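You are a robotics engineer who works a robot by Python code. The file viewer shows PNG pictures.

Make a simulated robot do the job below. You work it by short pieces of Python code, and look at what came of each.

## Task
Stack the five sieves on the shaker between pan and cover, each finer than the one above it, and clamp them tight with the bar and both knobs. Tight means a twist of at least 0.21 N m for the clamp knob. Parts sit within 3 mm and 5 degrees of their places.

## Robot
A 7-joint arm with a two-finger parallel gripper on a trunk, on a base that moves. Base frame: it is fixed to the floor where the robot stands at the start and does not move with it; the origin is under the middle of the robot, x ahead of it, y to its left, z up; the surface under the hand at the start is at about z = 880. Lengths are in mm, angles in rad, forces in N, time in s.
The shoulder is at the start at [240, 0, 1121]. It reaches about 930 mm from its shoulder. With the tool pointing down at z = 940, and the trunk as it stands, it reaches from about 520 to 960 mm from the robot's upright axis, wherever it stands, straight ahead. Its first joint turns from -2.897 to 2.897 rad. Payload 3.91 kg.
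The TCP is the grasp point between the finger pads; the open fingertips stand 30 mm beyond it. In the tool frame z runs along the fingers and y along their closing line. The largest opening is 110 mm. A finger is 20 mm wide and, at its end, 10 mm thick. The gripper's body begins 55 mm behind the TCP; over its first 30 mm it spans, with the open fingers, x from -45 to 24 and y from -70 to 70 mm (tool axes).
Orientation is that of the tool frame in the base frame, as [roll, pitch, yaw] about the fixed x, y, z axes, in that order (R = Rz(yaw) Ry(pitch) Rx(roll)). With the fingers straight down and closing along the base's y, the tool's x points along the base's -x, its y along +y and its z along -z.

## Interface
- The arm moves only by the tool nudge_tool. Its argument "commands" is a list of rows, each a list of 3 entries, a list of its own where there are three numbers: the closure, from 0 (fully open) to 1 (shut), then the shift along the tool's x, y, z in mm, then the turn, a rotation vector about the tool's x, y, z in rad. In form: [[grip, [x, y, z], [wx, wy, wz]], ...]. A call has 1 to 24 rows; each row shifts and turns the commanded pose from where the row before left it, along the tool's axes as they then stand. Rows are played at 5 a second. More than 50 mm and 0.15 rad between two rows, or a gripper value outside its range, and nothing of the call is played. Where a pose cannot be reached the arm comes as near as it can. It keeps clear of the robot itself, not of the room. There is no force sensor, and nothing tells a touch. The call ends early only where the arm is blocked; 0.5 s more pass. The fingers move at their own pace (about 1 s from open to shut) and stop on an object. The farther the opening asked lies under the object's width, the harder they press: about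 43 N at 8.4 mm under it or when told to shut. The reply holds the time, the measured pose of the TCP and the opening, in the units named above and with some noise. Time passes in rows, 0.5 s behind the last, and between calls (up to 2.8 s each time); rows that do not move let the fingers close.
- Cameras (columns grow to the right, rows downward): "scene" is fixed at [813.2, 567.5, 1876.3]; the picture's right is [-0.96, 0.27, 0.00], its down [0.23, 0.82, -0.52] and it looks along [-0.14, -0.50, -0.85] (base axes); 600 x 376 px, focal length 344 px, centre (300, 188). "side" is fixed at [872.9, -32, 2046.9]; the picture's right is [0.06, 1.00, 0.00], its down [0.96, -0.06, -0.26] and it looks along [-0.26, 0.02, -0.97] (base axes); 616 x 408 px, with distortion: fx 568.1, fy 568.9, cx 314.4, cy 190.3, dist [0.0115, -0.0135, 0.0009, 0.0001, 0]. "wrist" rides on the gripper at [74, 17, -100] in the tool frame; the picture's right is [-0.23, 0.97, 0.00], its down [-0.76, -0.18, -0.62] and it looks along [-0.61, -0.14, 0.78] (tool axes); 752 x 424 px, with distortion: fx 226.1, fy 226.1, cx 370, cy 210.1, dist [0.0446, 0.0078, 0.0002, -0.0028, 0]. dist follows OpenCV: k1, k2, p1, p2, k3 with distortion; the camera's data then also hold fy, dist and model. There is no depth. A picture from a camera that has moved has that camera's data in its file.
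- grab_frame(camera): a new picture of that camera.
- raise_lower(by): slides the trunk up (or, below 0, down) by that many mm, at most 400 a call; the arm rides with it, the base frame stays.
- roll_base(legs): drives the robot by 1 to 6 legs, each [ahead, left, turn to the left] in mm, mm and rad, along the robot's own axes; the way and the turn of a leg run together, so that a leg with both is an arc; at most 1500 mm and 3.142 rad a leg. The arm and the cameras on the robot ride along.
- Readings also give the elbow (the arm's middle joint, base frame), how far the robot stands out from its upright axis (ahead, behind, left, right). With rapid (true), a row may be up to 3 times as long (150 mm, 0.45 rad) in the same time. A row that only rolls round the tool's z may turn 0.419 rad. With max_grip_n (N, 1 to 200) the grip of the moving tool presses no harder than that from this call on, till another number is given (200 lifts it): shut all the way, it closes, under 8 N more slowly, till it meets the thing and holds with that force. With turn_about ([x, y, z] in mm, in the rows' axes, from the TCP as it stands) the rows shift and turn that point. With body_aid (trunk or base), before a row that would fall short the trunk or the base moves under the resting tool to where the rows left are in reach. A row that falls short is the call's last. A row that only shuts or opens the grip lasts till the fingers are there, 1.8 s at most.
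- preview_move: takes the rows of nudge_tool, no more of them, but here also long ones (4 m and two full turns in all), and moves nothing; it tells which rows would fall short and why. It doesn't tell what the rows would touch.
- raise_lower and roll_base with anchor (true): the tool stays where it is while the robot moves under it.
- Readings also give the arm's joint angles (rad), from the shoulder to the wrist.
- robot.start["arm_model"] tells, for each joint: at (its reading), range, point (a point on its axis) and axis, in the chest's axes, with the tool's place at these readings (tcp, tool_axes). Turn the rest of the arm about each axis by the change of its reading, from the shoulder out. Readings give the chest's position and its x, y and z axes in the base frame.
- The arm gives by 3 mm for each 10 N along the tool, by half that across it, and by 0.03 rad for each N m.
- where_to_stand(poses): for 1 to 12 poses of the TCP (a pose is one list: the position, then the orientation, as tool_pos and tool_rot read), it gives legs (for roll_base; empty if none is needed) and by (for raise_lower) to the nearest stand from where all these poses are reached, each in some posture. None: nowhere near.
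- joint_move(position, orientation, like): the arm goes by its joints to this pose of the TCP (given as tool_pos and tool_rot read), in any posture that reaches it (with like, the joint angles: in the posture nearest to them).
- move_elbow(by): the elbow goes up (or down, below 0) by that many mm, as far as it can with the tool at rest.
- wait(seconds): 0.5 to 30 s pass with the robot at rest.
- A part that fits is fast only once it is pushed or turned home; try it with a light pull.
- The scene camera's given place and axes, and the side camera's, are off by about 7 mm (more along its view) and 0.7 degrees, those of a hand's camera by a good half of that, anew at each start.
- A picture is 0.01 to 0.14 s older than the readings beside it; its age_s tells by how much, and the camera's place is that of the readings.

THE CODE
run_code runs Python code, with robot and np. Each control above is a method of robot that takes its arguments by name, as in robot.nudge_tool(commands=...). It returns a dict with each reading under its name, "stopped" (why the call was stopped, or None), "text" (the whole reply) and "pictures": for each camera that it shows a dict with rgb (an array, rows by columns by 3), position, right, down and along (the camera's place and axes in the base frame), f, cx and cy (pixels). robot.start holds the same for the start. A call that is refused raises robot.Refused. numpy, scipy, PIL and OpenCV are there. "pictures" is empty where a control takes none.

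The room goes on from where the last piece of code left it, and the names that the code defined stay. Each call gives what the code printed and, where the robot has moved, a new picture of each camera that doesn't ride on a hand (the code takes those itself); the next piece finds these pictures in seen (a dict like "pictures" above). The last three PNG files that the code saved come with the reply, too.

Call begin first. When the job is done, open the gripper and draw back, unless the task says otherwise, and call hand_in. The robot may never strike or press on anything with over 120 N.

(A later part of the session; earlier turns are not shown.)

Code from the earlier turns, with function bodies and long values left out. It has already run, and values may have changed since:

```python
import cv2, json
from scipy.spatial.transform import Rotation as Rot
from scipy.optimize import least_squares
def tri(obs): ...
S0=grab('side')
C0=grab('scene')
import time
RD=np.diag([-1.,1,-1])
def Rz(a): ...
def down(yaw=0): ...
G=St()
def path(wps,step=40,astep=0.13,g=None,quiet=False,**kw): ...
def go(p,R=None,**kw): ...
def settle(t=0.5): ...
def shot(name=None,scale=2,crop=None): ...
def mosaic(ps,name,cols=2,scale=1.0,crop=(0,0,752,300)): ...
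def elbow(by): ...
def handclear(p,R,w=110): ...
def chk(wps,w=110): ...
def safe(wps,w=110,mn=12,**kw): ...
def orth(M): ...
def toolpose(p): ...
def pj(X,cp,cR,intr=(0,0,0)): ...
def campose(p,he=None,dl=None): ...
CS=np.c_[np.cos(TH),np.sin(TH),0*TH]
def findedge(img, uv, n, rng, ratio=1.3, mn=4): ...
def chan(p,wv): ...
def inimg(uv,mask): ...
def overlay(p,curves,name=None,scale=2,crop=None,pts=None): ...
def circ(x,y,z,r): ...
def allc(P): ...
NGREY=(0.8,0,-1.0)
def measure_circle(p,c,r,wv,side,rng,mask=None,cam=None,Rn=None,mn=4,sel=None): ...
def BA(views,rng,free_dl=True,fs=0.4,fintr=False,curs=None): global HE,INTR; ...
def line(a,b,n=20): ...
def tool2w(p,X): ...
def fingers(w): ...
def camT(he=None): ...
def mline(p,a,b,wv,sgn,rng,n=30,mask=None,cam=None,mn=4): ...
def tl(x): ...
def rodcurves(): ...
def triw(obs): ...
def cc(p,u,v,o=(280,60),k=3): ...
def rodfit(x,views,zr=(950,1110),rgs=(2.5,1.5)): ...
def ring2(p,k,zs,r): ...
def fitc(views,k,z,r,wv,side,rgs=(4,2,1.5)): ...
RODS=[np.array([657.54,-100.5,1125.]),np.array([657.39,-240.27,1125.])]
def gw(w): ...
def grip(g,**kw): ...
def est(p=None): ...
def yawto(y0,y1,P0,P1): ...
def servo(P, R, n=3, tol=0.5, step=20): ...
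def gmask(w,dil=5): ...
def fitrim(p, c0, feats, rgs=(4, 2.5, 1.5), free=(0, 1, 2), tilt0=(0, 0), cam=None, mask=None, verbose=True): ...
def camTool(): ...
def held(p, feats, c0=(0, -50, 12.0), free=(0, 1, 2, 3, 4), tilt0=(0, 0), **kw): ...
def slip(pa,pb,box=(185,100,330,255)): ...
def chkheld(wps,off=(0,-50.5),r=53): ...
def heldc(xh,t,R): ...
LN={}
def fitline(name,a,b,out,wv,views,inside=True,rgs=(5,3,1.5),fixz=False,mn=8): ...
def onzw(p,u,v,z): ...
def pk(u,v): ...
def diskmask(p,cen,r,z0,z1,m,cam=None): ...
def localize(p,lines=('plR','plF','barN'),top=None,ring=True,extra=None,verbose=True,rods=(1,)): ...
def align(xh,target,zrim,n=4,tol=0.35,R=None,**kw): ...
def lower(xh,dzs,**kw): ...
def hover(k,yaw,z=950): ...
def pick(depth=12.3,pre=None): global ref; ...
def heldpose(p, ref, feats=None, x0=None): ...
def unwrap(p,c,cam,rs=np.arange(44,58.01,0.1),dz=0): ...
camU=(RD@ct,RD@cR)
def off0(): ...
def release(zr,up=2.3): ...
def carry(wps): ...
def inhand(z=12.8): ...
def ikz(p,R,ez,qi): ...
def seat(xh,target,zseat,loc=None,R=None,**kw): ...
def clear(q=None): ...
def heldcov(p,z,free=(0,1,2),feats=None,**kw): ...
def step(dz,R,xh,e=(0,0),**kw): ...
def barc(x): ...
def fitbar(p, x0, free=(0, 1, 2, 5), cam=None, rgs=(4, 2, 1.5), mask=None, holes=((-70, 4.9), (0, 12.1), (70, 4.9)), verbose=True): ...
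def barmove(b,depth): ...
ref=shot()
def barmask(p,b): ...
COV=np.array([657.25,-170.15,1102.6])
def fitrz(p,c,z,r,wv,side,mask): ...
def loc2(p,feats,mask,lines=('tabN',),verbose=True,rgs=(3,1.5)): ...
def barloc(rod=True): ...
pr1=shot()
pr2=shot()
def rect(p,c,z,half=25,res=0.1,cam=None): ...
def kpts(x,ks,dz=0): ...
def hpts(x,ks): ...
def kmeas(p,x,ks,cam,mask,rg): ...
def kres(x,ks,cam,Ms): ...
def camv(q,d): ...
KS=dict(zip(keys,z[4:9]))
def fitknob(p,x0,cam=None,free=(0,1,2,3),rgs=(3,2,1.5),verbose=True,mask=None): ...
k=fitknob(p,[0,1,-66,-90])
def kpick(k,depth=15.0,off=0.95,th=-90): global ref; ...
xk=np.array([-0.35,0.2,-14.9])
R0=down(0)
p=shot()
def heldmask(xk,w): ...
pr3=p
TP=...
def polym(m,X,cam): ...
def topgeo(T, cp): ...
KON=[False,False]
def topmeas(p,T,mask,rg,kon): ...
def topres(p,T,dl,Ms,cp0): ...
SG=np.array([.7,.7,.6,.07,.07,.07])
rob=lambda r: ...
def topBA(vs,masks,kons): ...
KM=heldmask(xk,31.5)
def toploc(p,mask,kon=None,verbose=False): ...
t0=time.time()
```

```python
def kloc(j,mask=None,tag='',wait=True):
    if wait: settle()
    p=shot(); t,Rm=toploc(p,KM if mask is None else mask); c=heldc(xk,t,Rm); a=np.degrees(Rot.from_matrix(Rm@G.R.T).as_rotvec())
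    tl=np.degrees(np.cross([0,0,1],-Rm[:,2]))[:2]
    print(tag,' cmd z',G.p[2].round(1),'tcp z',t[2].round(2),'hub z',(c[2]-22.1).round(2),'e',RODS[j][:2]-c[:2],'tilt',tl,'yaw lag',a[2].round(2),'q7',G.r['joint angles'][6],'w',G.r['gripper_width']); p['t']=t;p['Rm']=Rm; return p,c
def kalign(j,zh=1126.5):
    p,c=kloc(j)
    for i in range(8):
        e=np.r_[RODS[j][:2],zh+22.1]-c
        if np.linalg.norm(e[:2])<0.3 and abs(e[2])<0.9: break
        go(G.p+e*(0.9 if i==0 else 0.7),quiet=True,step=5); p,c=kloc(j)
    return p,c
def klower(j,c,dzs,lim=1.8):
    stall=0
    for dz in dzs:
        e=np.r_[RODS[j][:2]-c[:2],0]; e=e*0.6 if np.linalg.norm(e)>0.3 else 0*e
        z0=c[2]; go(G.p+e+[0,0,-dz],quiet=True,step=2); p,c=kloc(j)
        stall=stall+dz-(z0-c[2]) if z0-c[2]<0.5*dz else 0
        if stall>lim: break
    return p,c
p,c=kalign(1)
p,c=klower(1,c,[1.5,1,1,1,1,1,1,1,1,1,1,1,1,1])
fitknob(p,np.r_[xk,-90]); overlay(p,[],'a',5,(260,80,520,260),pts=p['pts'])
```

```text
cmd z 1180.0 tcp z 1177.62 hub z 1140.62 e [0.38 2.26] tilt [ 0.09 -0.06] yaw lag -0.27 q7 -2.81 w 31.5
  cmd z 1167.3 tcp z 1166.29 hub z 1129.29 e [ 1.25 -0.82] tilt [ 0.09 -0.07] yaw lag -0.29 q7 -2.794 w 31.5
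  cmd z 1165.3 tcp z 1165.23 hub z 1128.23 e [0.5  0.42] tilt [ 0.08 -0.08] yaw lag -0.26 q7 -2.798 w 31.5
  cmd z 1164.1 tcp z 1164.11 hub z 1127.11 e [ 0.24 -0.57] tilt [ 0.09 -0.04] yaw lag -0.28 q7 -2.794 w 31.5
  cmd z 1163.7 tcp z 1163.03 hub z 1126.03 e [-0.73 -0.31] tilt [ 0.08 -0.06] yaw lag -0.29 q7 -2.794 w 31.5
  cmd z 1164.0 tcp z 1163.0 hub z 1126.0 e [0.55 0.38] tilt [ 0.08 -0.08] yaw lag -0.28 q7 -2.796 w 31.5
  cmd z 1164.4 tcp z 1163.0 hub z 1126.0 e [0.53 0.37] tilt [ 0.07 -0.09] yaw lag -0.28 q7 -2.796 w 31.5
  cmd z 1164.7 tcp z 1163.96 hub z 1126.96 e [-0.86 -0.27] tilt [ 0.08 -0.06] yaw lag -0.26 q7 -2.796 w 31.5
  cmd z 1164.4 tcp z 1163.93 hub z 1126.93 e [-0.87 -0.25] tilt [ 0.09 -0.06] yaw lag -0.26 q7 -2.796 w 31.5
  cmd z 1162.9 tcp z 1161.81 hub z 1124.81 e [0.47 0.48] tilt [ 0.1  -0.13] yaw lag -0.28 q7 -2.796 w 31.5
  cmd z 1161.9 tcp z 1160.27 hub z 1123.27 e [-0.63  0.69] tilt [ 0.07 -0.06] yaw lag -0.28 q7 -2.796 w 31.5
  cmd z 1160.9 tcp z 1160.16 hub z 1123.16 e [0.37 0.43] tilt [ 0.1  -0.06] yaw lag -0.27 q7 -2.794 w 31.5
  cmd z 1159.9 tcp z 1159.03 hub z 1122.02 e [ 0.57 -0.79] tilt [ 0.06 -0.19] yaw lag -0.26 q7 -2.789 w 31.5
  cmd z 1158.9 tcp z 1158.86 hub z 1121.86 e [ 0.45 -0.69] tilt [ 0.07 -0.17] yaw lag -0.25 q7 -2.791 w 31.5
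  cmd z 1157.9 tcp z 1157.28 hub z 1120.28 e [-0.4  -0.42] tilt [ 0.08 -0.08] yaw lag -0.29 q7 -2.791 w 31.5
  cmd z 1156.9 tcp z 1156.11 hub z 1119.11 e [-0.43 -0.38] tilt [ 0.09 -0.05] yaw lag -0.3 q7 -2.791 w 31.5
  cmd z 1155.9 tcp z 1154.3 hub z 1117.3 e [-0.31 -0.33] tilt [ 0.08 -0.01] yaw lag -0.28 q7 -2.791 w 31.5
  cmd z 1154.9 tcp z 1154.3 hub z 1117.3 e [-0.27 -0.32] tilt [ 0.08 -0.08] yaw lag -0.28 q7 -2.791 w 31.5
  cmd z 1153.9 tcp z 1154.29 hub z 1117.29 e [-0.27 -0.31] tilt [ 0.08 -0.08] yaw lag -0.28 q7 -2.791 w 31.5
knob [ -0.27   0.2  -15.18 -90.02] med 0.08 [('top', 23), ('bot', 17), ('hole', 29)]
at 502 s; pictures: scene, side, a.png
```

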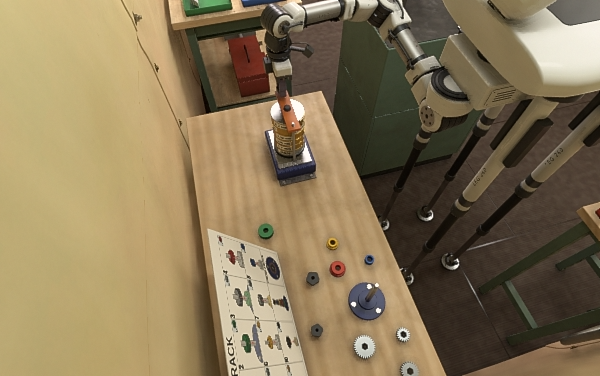

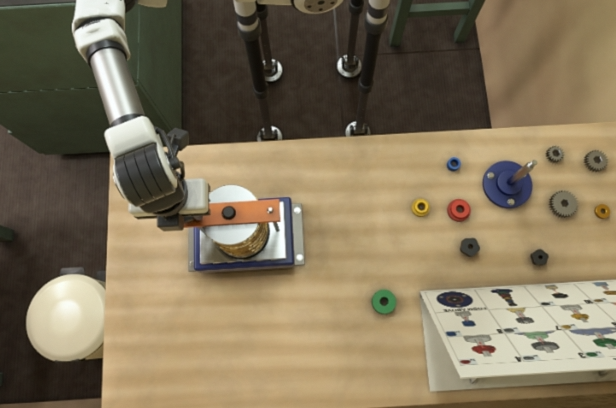

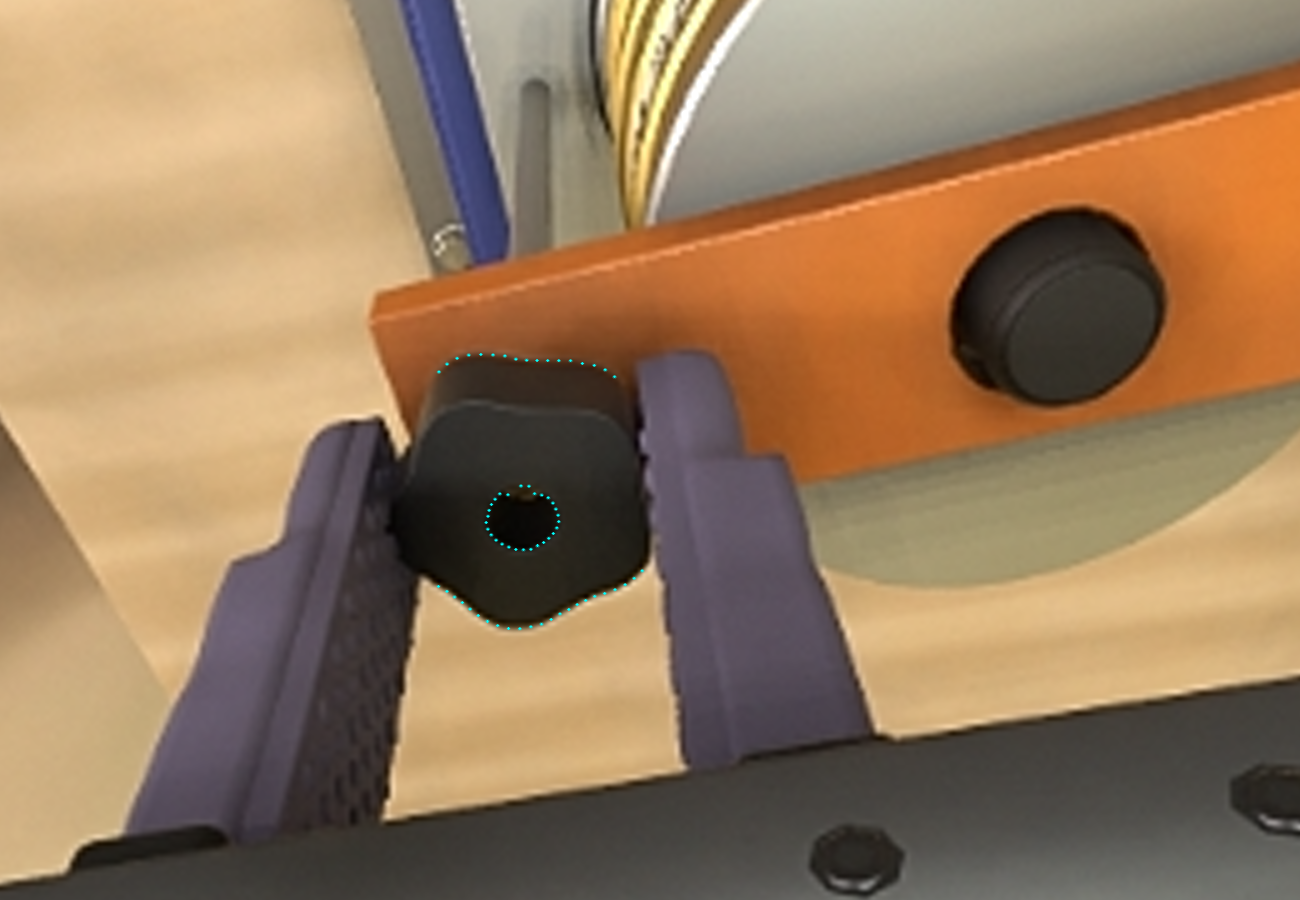

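```python
def yawof(R): return np.degrees(np.arctan2(-R[1,0],-R[0,0]))
def turn(deg,dz=0,astep=0.12,**kw):
    # clockwise from above about the knob's axis
    o=RD@xk; piv=G.p+G.R@o; n=max(1,int(np.ceil(abs(np.radians(deg))/astep))); wps=[]
    for i in range(1,n+1):
        R=Rz(-deg*i/n)@G.R; wps.append((piv-R@o+[0,0,-dz*i/n],R))
    path(wps,quiet=True,astep=0.15,**kw)
KTH=-90.
def kstep(j,deg,dz,tag=''):
    global KTH
    turn(deg,dz); p,c=kloc(j,tag='yaw %6.1f'%yawof(G.R)); k=fitknob(p,np.r_[xk,KTH],rgs=(2,1.5),verbose=False); KTH=k[3]; print('      in hand',k); return p,c
go(G.p+[0,0,-1.0],quiet=True); p,c=kloc(1)
for i in range(4): p,c=kstep(1,30,0.15)
overlay(p,[],'a',3,(150,20,650,280),pts=p['pts'])
```

```text
cmd z 1152.9 tcp z 1154.26 hub z 1117.26 e [-0.3  -0.29] tilt [ 0.08 -0.11] yaw lag -0.25 q7 -2.793 w 31.5
yaw  -30.0  cmd z 1152.8 tcp z 1154.06 hub z 1117.06 e [-0.4  -0.17] tilt [0.05 0.01] yaw lag -0.11 q7 -2.297 w 31.5
      in hand [ -0.37   0.21 -15.01 -90.05]
yaw  -60.0  cmd z 1152.6 tcp z 1153.77 hub z 1116.77 e [-0.05  0.19] tilt [ 0.08 -0.11] yaw lag -0.02 q7 -1.78 w 31.5
      in hand [ -0.52   0.22 -14.76 -89.7 ]
yaw  -90.0  cmd z 1152.5 tcp z 1153.54 hub z 1116.54 e [-0.1  -0.14] tilt [-0.02 -0.08] yaw lag -0.19 q7 -1.244 w 31.5
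      in hand [ -0.45   0.24 -14.78 -90.16]
yaw -120.0  cmd z 1152.3 tcp z 1154.12 hub z 1117.12 e [-0.28 -0.14] tilt [ 0.02 -0.08] yaw lag -0.2 q7 -0.726 w 31.5
      in hand [ -0.25   0.22 -15.11 -90.35]
at 510 s; pictures: scene, side, a.png
```

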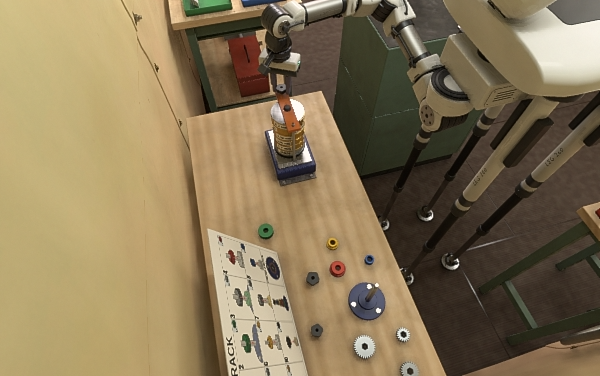

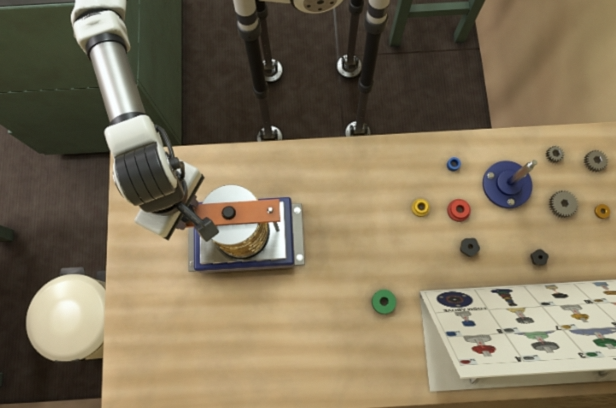

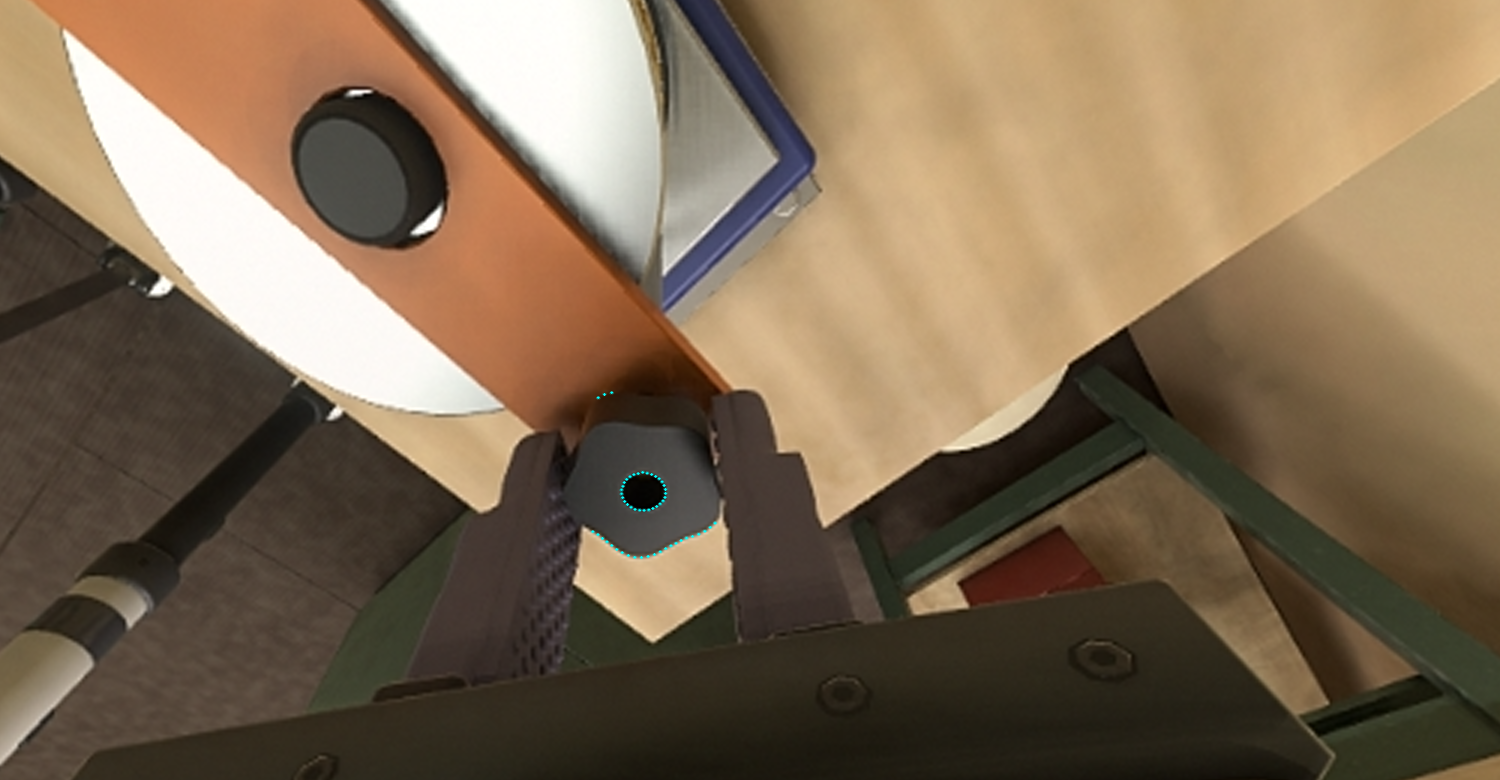

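```python
for i in range(7):
    p,c=kstep(1,28.5,0.15)
    lag=np.degrees(Rot.from_matrix(p['Rm']@G.R.T).as_rotvec())[2]
    if lag>0.45 or abs(KTH+90)>2: print('resists'); break
overlay(p,[],'a',3,(150,20,650,280),pts=p['pts'])
```

```text
yaw -148.5  cmd z 1152.2 tcp z 1154.06 hub z 1117.06 e [-0.38  0.08] tilt [ 0.05 -0.11] yaw lag -0.03 q7 -0.236 w 31.5
      in hand [  0.62   0.06 -16.34 -90.45]
yaw -177.0  cmd z 1152.0 tcp z 1153.94 hub z 1116.94 e [-0.33  0.04] tilt [ 0.01 -0.09] yaw lag -0.08 q7 0.272 w 31.5
      in hand [ -1.04   0.44 -13.84 -88.72]
yaw  154.5  cmd z 1151.9 tcp z 1153.7 hub z 1116.7 e [-0.08 -0.14] tilt [ 0.02 -0.01] yaw lag 0.03 q7 0.766 w 31.5
      in hand [ -0.64   0.35 -14.53 -89.71]
yaw  126.0  cmd z 1151.7 tcp z 1153.42 hub z 1116.42 e [-0.08 -0.31] tilt [-0.01  0.12] yaw lag 0.05 q7 1.26 w 31.5
      in hand [ -0.61   0.41 -14.57 -89.94]
yaw   97.5  cmd z 1151.6 tcp z 1153.5 hub z 1116.5 e [ 0.03 -0.13] tilt [0.09 0.06] yaw lag -0.18 q7 1.758 w 31.5
      in hand [ -0.17   0.29 -15.2  -90.62]
yaw   69.0  cmd z 1151.4 tcp z 1153.58 hub z 1116.58 e [-0.1  -0.14] tilt [ 0.09 -0.01] yaw lag -0.1 q7 2.265 w 31.5
      in hand [ -0.29   0.25 -15.11 -90.21]
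yaw   40.5  cmd z 1151.3 tcp z 1153.32 hub z 1116.32 e [-0.25 -0.46] tilt [ 0.06 -0.14] yaw lag 0.04 q7 2.756 w 31.5
      in hand [ -0.22   0.19 -15.24 -90.16]
at 523 s; pictures: scene, side, a.png
```

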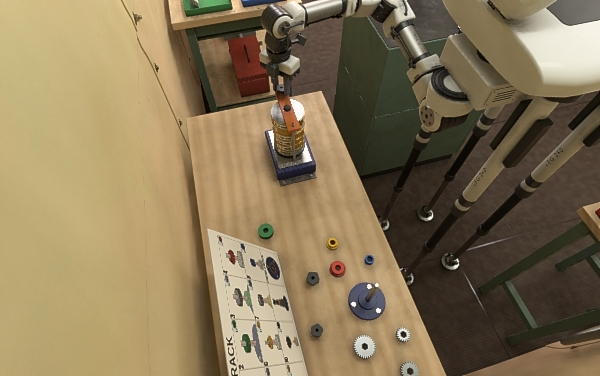

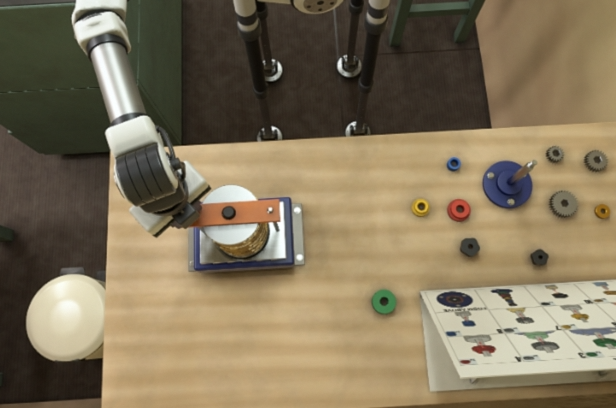

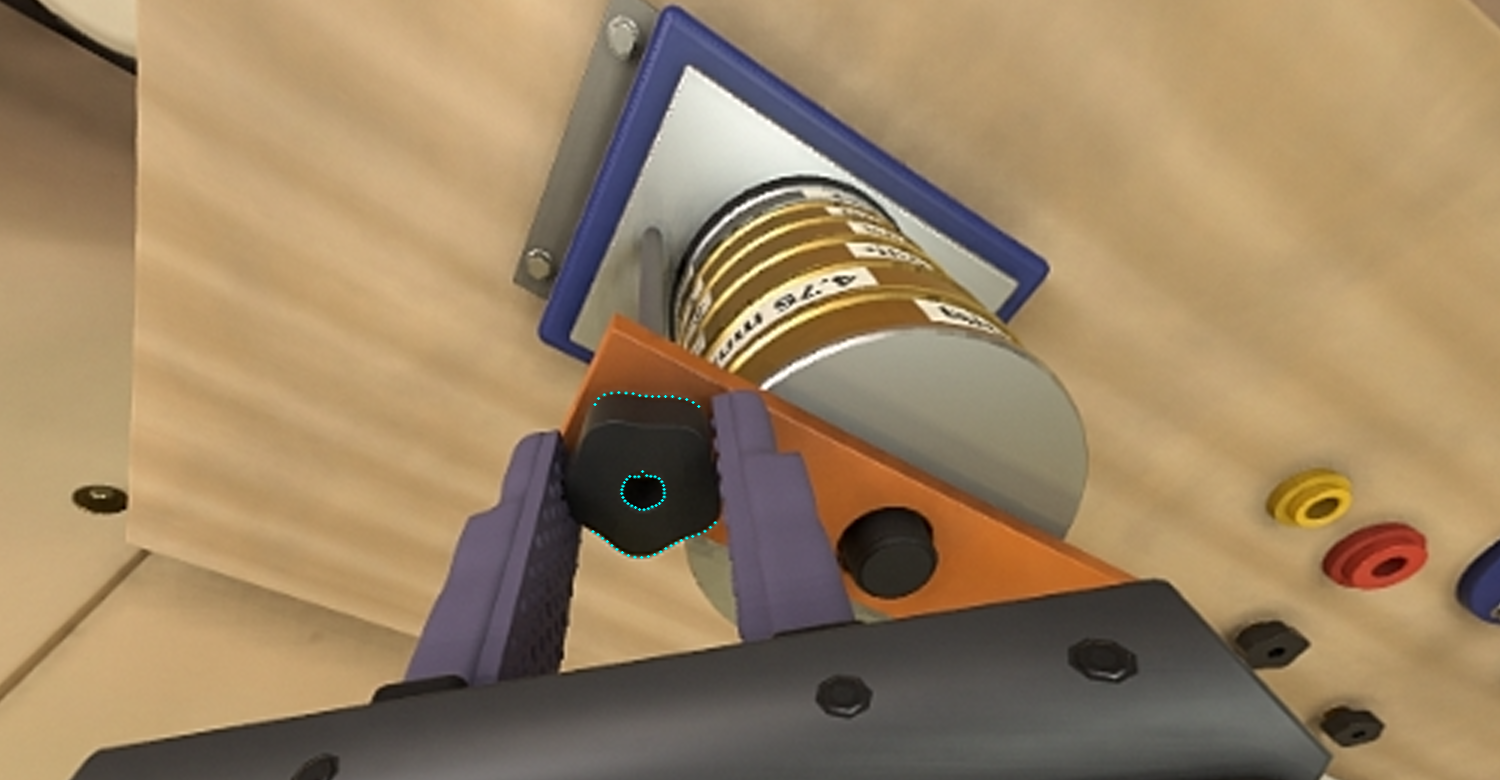

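```python
go(G.p+[0,0,4.0],quiet=True,step=2); p,c=kloc(1,tag='pull')
go(G.p+[0,0,-2.8],quiet=True,step=2); p,c=kloc(1,tag='rest')
def regrip(j,back,depth=15.0,w=48):
    global KTH,xk,KM
    grip(gw(w)); settle(); p=shot(); k=fitknob(p,np.r_[xk,KTH]); t,Rm=toploc(p,heldmask(xk,w)); c=heldc(k,t,Rm); print('  free knob at',c,'hub',c[2]-22.1,'angle',k[3]+yawof(Rm))
    th=k[3]-back; xk=np.array([0,0,-depth]); turn(-back,0,astep=0.14)
    for i in range(3):
        settle(); p=shot(); k=fitknob(p,np.r_[0,0.2,-depth,th],rgs=(5,3,1.5)); e=RD@k[:3]-[0,0.2,depth]
        if np.linalg.norm(e)<0.8 or i==2: break
        assert np.linalg.norm(e)<5
        go(G.p+G.R@e*0.7,quiet=True)
    t,Rm=toploc(p,heldmask(k[:3],w)); c=heldc(k,t,Rm); print('  free knob at',c,'hub',c[2]-22.1,'angle',k[3]+yawof(Rm))
    return p,k
def close(k,**kw):
    global KTH,xk,KM
    grip(1.0,**kw); settle(1.0); p=shot(); k=fitknob(p,np.r_[k[0],0.2,k[2],k[3]]); xk=k[:3].copy(); KTH=k[3]; KM=heldmask(xk,31.5)
assert c[2]-22.1<1117.2
KON[1]=True
p,k=regrip(1,324)
overlay(p,[],'a',3,(150,20,650,280),pts=p['pts'])
```

```text
pull  cmd z 1155.3 tcp z 1153.35 hub z 1116.35 e [-0.29 -0.44] tilt [ 0.08 -0.09] yaw lag 0.06 q7 2.756 w 31.5
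rest  cmd z 1152.5 tcp z 1153.33 hub z 1116.33 e [-0.27 -0.45] tilt [ 0.08 -0.12] yaw lag 0.04 q7 2.756 w 31.5
grip t 526.0 pos [657.1, -240.0, 1152.4] err [-1.1  -0.51 -0.06] aerr [ 0.09 -0.15 -0.02] w 47.7 q [1.46, 1.98, -1.39, 1.72, -1.14, 1.67, 2.75] elb [307, -322, 1309] clr [271, 229, 253] 
knob [  0.77   0.72 -15.45 -90.72] med 0.07 [('top', 33), ('bot', 18), ('hole', 30)]
  free knob at [ 657.87 -239.7  1137.92] hub 1115.8187334000208 angle -50.18955939315158
knob [  -0.09    0.67  -14.58 -414.2 ] med 0.06 [('top', 40), ('bot', 26), ('hole', 29)]
  free knob at [ 657.79 -239.97 1137.94] hub 1115.8407772572161 angle -410.0435243492331
at 536 s; pictures: scene, side, a.png
```

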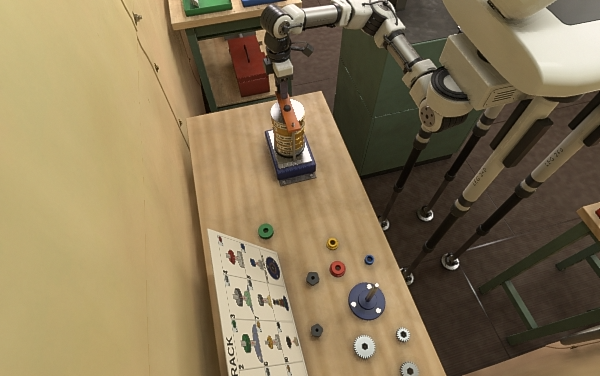

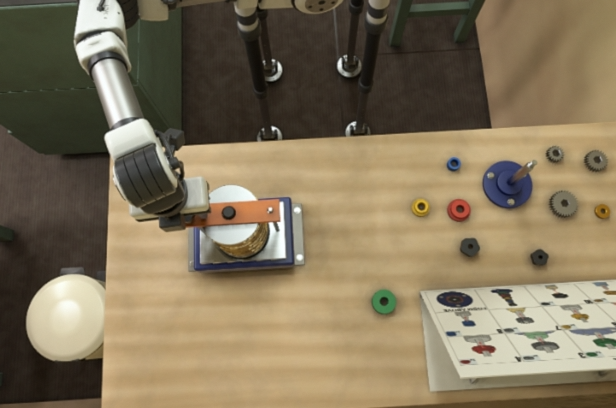

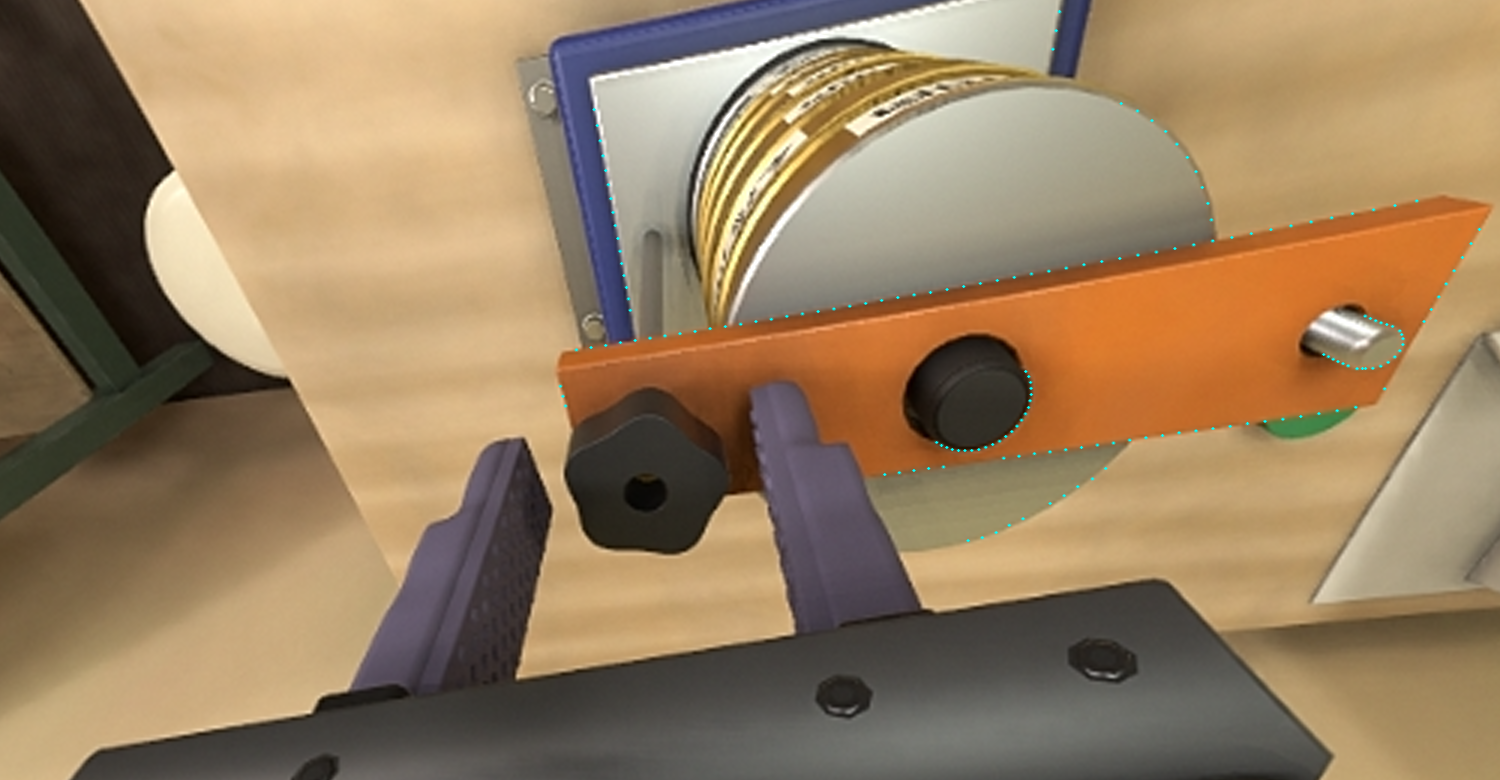

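```python
def stroke(j,total,stepdeg,pitch=1.25,lim=0.5):
    th0=KTH; done=0
    while done<total-1e-6:
        d=min(stepdeg,total-done); p,c=kstep(j,d,pitch*d/360); done+=d
        lag=np.degrees(Rot.from_matrix(p['Rm']@G.R.T).as_rotvec())[2]
        if lag>lim or abs(KTH-th0)>3: print('resists after',done); break
    return p,c,done
k[3]=-54.2; close(k)
go(G.p+[0,0,-0.5],quiet=True); p,c=kloc(1)
p,c,done=stroke(1,324,27)
```

```text
grip t 537.0 pos [658.9, -240.6, 1152.6] err [ 0.7  -1.11  0.14] aerr [ 0.14  0.13 -0.34] w 31.6 q [1.42, 1.81, -1.26, 1.72, -1.28, 1.83, -2.83] elb [326, -337, 1254] clr [270, 223, 243] 
knob [ -0.12   0.17 -14.5  -54.2 ] med 0.06 [('top', 23), ('bot', 23), ('hole', 29)]
  cmd z 1152.0 tcp z 1152.64 hub z 1116.04 e [-0.33 -0.23] tilt [0.16 0.1 ] yaw lag -0.33 q7 -2.833 w 31.6
yaw  -22.5  cmd z 1151.9 tcp z 1152.37 hub z 1115.77 e [-0.46 -0.14] tilt [0.2  0.05] yaw lag -0.37 q7 -2.377 w 31.6
      in hand [ -0.16   0.22 -14.38 -54.07]
yaw  -49.5  cmd z 1151.8 tcp z 1152.07 hub z 1115.47 e [-0.3   0.12] tilt [ 0.16 -0.05] yaw lag -0.28 q7 -1.925 w 31.6
      in hand [ -0.17   0.17 -14.34 -54.08]
yaw  -76.5  cmd z 1151.7 tcp z 1151.24 hub z 1114.64 e [-0.25  0.49] tilt [ 0.14 -0.05] yaw lag -0.16 q7 -1.48 w 31.6
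      in hand [ -0.28   0.18 -14.12 -53.91]
yaw -103.5  cmd z 1151.6 tcp z 1152.34 hub z 1115.74 e [-0.21 -0.11] tilt [ 0.13 -0.16] yaw lag -0.39 q7 -1.007 w 31.6
      in hand [ -0.34   0.24 -14.04 -54.13]
yaw -130.5  cmd z 1151.5 tcp z 1152.2 hub z 1115.6 e [-0.14 -0.04] tilt [ 0.1  -0.08] yaw lag -0.48 q7 -0.539 w 31.6
      in hand [  0.32   0.12 -15.02 -54.54]
yaw -157.5  cmd z 1151.4 tcp z 1152.22 hub z 1115.62 e [-0.23  0.08] tilt [ 0.08 -0.17] yaw lag -0.41 q7 -0.066 w 31.6
      in hand [  0.04   0.22 -14.62 -55.56]
yaw  175.5  cmd z 1151.3 tcp z 1151.79 hub z 1115.19 e [-0.04 -0.43] tilt [-0.01 -0.08] yaw lag -0.39 q7 0.403 w 31.6
      in hand [ -0.44   0.25 -14.   -53.8 ]
yaw  148.5  cmd z 1151.2 tcp z 1151.45 hub z 1114.85 e [ 0.13 -0.42] tilt [-0.1   0.12] yaw lag -0.34 q7 0.873 w 31.6
      in hand [ -0.35   0.27 -14.08 -54.28]
yaw  121.5  cmd z 1151.1 tcp z 1151.47 hub z 1114.87 e [ 0.21 -0.31] tilt [0.18 0.27] yaw lag -0.25 q7 1.351 w 31.6
      in hand [ -0.16   0.3  -14.34 -54.26]
yaw   94.5  cmd z 1151.0 tcp z 1151.86 hub z 1115.26 e [-0.03 -0.12] tilt [0.37 0.19] yaw lag -0.52 q7 1.824 w 31.6
      in hand [ -0.     0.25 -14.55 -54.24]
yaw   67.5  cmd z 1150.9 tcp z 1151.84 hub z 1115.24 e [-0.08 -0.2 ] tilt [ 0.36 -0.01] yaw lag -0.11 q7 2.285 w 31.6
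      in hand [  0.01   0.21 -14.62 -54.22]
yaw   40.5  cmd z 1150.8 tcp z 1151.65 hub z 1115.05 e [-0.25 -0.36] tilt [ 0.34 -0.22] yaw lag -0.28 q7 2.761 w 31.6
      in hand [ -0.07   0.17 -14.54 -53.93]
at 559 s; pictures: scene, side
```

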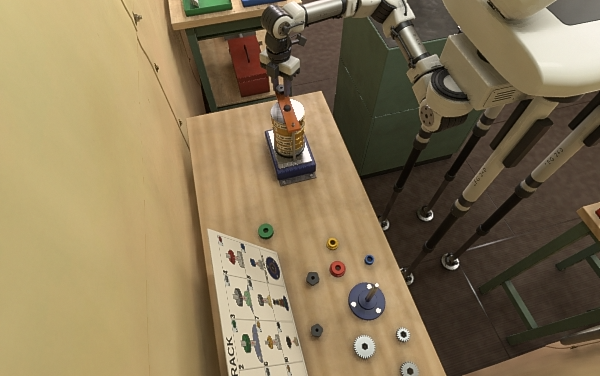

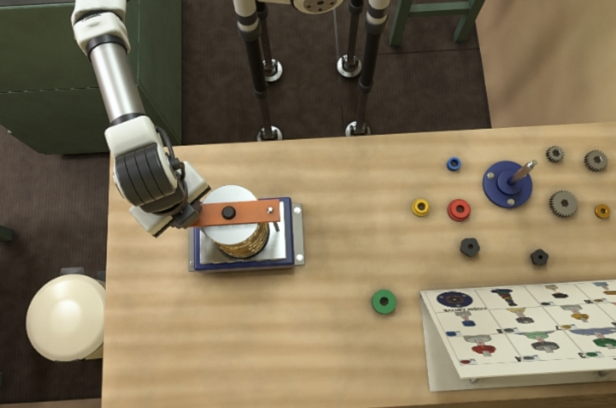

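```python
grip(gw(50)); go(G.p+[0,0,45],step=12)
def a_(u,v): return (S0,390+(u+.5)/4-.5,130+(v+.5)/4-.5)
def b_(u,v): return (C0,200+(u+.5)/6-.5,220+(v+.5)/6-.5)
for nm,o in dict(shaft=[a_(578,131),b_(1060,390)],k2=[a_(602,509),b_(701,660)],hexk=[a_(321,465),b_(677,346)],postbot=[a_(121,646),b_(461,192)],posttop=[a_(283,992),b_(45,52)],gear=[a_(699,292),b_(989,759)]).items(): print(nm,*tri(o))
safe([([657,-170,1200],down(-200)),([660,0,1200],down(-90)),([700,300,1180],down(-20))],w=50)
safe([([720,425,1120],down(-20))],w=50); settle(); p=shot('a')
```

```text
grip t 559.5 pos [657.6, -242.6, 1152.6] err [-0.67 -3.22  1.77] aerr [ 0.32 -0.33 -0.3 ] w 49.7 q [1.47, 1.97, -1.39, 1.73, -1.14, 1.67, 2.76] elb [308, -324, 1304] clr [272, 229, 253] 
 t 560.6 pos [657.9, -241.6, 1196.8] err [-0.37 -2.22  0.97] aerr [ 0.48 -0.34 -0.24] w 49.7 q [1.44, 1.97, -1.29, 1.65, -1.14, 1.79, 2.76] elb [317, -321, 1308] clr [307, 266, 286] 
shaft [ 578.33  391.6  1048.92] [array([-0.1, -1.9]), array([-1.4,  0.5])]
k2 [734.61 430.54 908.01] [array([-0.4, -2. ]), array([-1.4,  0.6])]
hexk [704.28 293.5  906.24] [array([-0.3, -1.6]), array([-1.1,  0.4])]
postbot [785.78 185.34 890.66] [array([-0.4, -2.1]), array([-1.3,  0.5])]
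posttop [ 936.16  184.31 1142.49] [array([-0.7, -2.6]), array([-1.6,  0.5])]
gear [626.08 500.99 903.94] [array([-0.2, -1.8]), array([-1.4,  0.5])]
 t 569.9 pos [696.9, 299.8, 1182.0] err [-3.1 -0.2  2. ] aerr [ 0.25 -0.09 -0.26] w 49.7 q [0.18, 1.87, -1.31, 1.42, -1.3, 1.86, -1.46] elb [584, -25, 1275] clr [184, 273, 207] 
 t 571.1 pos [720.6, 422.2, 1121.8] err [ 0.6 -2.8  1.8] aerr [ 0.05  0.23 -0.32] w 49.7 q [-0.19, 1.81, -1.47, 1.02, -1.41, 1.78, -1.54] elb [575, 102, 1248] clr [249, 371, 273]
at 572 s; pictures: scene, side, a.png
```

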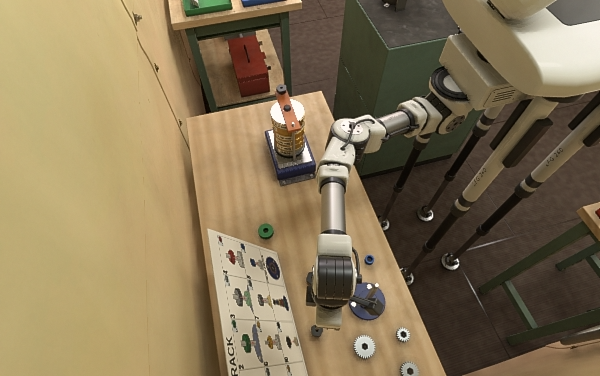

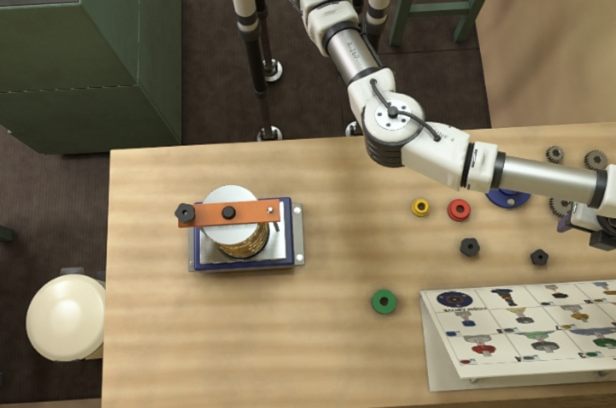

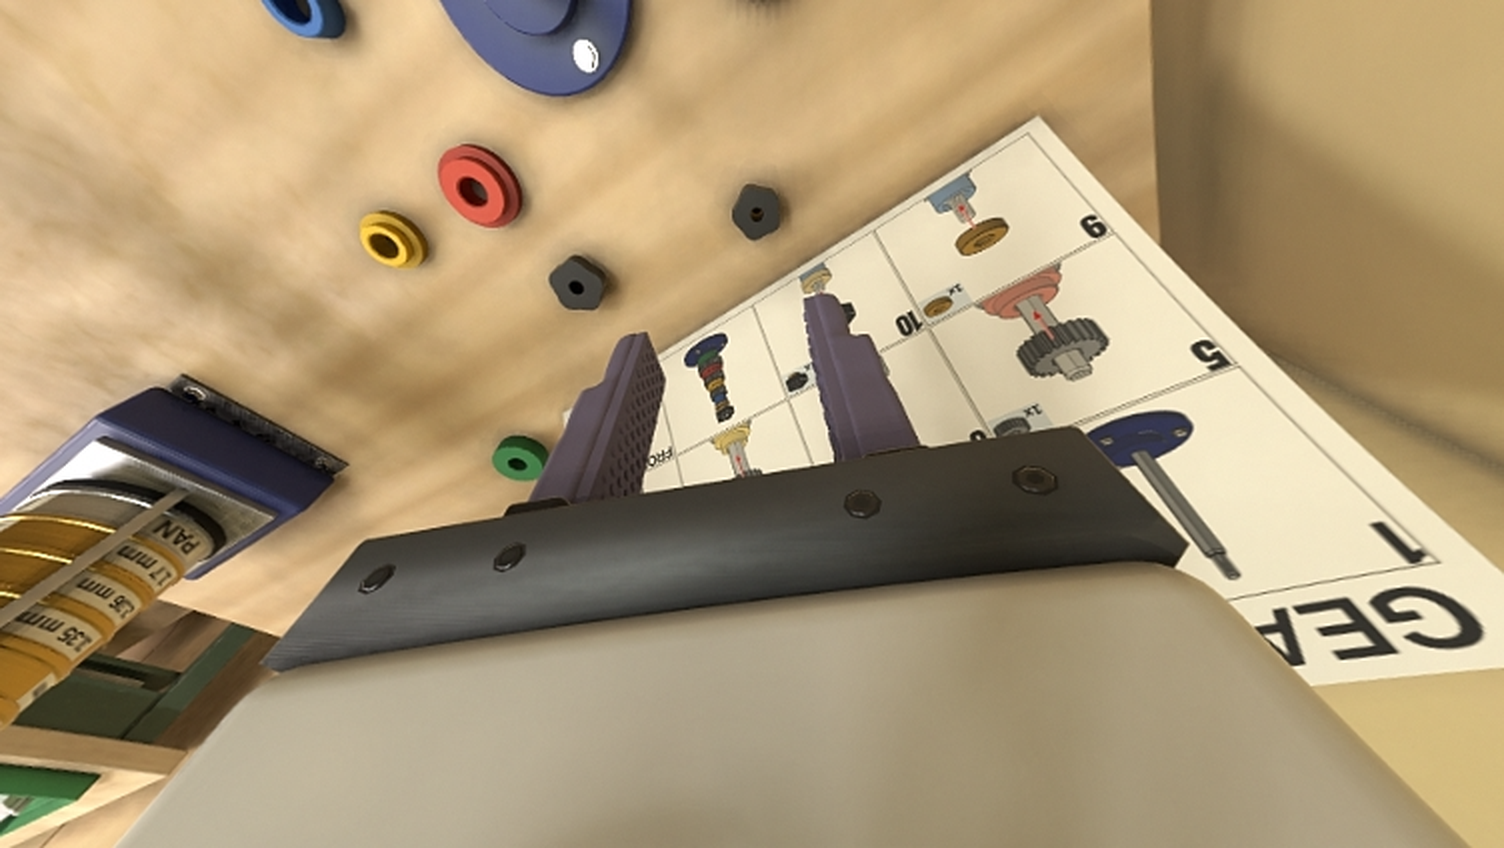

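```python
c0=onzw(p,(757+.5)/2-.5,(213+.5)/2-.5,898.7); print(c0)
def bestknob(p,c0,cam):
    best=None
    for th in range(0,72,12):
        x=fitknob(p,np.r_[c0,th],cam,free=(0,1,3),verbose=False); Ms=kmeas(p,x,KS,cam,gmask(p['r']['gripper_width'],3),2); r=np.concatenate(kres(x,KS,cam,Ms)); sc=np.sum(np.exp(-(r/0.4)**2))
        if best is None or sc>best[0]: best=(sc,x)
    return best[1]
K2=bestknob(p,c0,campose(p)); print(K2); fitknob(p,K2,campose(p))
# tool yaw so that a lobe or a flat lies on the closing line
yw=((K2[3]+90+18)%36)-18; print('yaw',yw)
RK2=down(yw)
safe([(np.r_[K2[:2],1040],RK2)],w=50,step=25); safe([(np.r_[K2[:2],965],RK2)],w=50,step=20); servo(np.r_[K2[:2],965],RK2,n=1); settle(); p=shot()
th2=((K2[3]-yw+90+36)%72)-36-90; print(th2)
k=fitknob(p,[0,0,-66,th2],rgs=(5,3,1.5))
overlay(p,[],'a',3,(150,20,650,280),pts=p['pts'])
```

```text
[737.29 429.87 898.7 ]
[737.82 429.24 898.7   27.96]
knob [737.87 429.22 898.51  27.96] med 0.06 [('top', 32), ('bot', 15), ('hole', 30)]
yaw 9.964052063991119
 t 573.0 pos [741.8, 427.6, 1043.5] err [ 3.98 -1.64  3.5 ] aerr [-0.02  0.29 -0.19] w 49.7 q [-0.2, 1.7, -1.52, 1.0, -1.49, 1.68, -2.1] elb [582, 108, 1205] clr [234, 363, 256] 
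 t 574.3 pos [742.7, 428.7, 969.9] err [ 4.88 -0.54  4.9 ] aerr [-0.02  0.29 -0.3 ] w 49.7 q [-0.19, 1.6, -1.57, 1.03, -1.54, 1.58, -2.09] elb [589, 103, 1166] clr [219, 353, 239] 
  servo e [-3.78  1.01 -4.18] a [-0.01 -0.31  0.45]
-126.0
knob [  -0.08   -1.06  -65.36 -125.9 ] med 0.08 [('top', 39), ('bot', 26), ('hole', 30)]
at 576 s; pictures: scene, side, a.png
```

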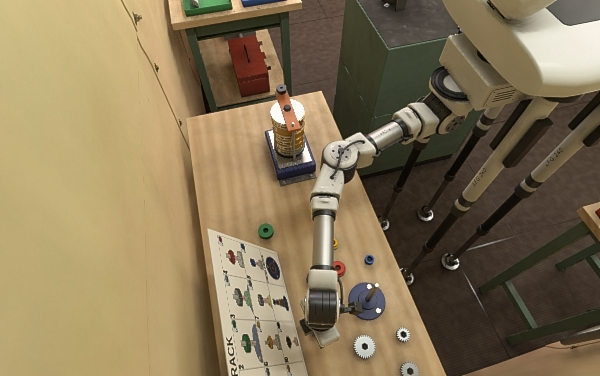

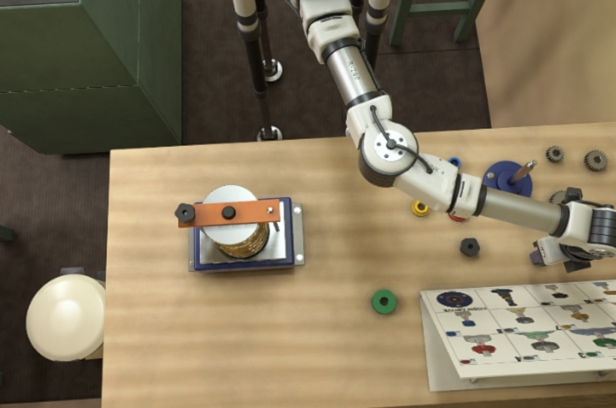

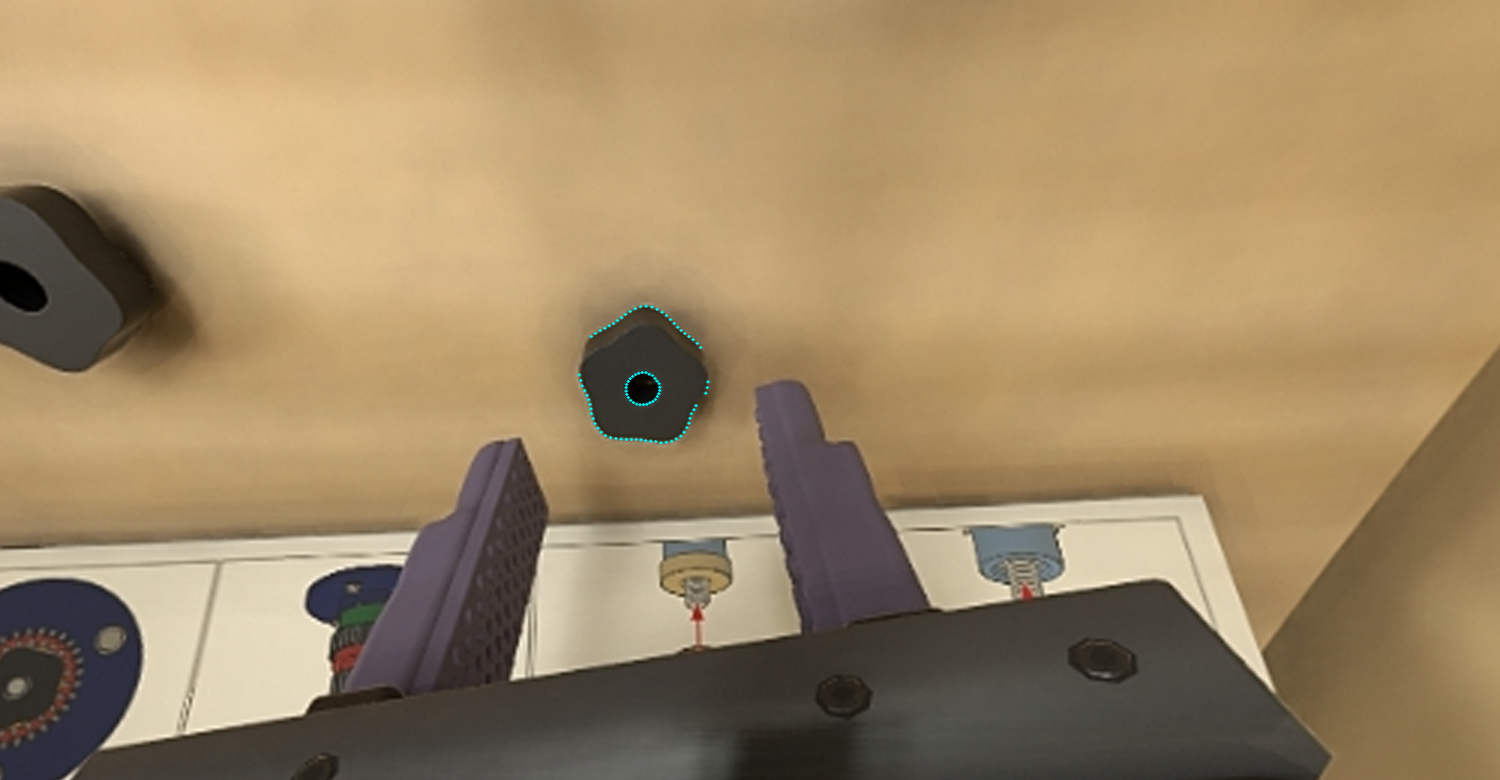

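```python
k2=kpick(k,off=0.2,th=-126)
```

```text
t 577.4 pos [736.1, 427.4, 913.8] err [-1.86 -0.59 -0.84] aerr [ 0.31 -0.24 -0.12] w 49.7 q [-0.18, 1.53, -1.62, 1.07, -1.58, 1.5, -2.07] elb [585, 98, 1142] clr [211, 346, 228] 
knob [   1.58   -0.08  -15.26 -125.94] med 0.05 [('top', 42), ('bot', 27), ('hole', 30)]
 t 578.3 pos [737.7, 428.4, 913.9] err [-1.55  0.41 -0.53] aerr [ 0.38 -0.28 -0.06] w 49.7 q [-0.18, 1.53, -1.62, 1.07, -1.58, 1.5, -2.07] elb [585, 98, 1142] clr [211, 346, 228] 
knob [   0.68    0.3   -15.2  -126.01] med 0.06 [('top', 42), ('bot', 27), ('hole', 30)]
 t 579.4 pos [739.1, 427.4, 914.2] err [-0.67 -0.76 -0.07] aerr [ 0.47 -0.15  0.  ] w 49.7 q [-0.18, 1.53, -1.62, 1.06, -1.58, 1.5, -2.08] elb [585, 98, 1142] clr [212, 347, 229] 
knob [  -0.74    1.03  -15.18 -125.94] med 0.07 [('top', 42), ('bot', 27), ('hole', 30)]
 t 580.3 pos [737.6, 429.5, 914.9] err [-1.47  0.79  0.77] aerr [ 0.5  -0.32 -0.11] w 49.7 q [-0.18, 1.53, -1.62, 1.06, -1.58, 1.5, -2.07] elb [585, 98, 1142] clr [211, 346, 228] 
knob [   0.14    0.63  -15.21 -126.04] med 0.06 [('top', 42), ('bot', 27), ('hole', 29)]
grip t 582.0 pos [737.7, 429.4, 914.8] err [-1.37  0.69  0.67] aerr [ 0.5  -0.32  0.23] w 31.7 q [-0.18, 1.53, -1.62, 1.06, -1.58, 1.5, -2.08] elb [585, 98, 1142] clr [211, 346, 228] 
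knob [   0.21    0.2   -15.16 -126.6 ] med 0.08 [('top', 23), ('bot', 24), ('hole', 29)]
 t 583.6 pos [738.8, 428.6, 917.4] err [-0.27 -0.11 -0.73] aerr [ 0.5  -0.32  0.23] w 31.7 q [-0.18, 1.53, -1.62, 1.07, -1.58, 1.5, -2.08] elb [588, 99, 1141] clr [211, 346, 229] 
knob [   0.21    0.19  -15.14 -126.53] med 0.06 [('top', 23), ('bot', 24), ('hole', 29)]
 t 584.3 pos [739.3, 427.7, 923.9] err [ 0.23 -1.01 -2.23] aerr [ 0.39 -0.34  0.23] w 31.7 q [-0.18, 1.54, -1.61, 1.07, -1.58, 1.51, -2.08] elb [590, 99, 1149] clr [212, 346, 229] 
knob [   0.24    0.18  -15.21 -126.52] med 0.06 [('top', 23), ('bot', 24), ('hole', 29)]
 t 585.2 pos [737.8, 427.6, 940.1] err [-1.27 -1.11 -1.03] aerr [ 0.37 -0.22  0.23] w 31.7 q [-0.18, 1.57, -1.6, 1.07, -1.56, 1.53, -2.08] elb [590, 96, 1156] clr [212, 346, 231] 
knob [   0.33    0.15  -15.35 -126.54] med 0.07 [('top', 19), ('bot', 24), ('hole', 26)]
knob [   0.47    0.12  -15.37 -126.26    0.36    1.36] med 0.08 [('top', 18), ('bot', 24), ('hole', 28)]
at 585 s; pictures: scene, side, a.png
```

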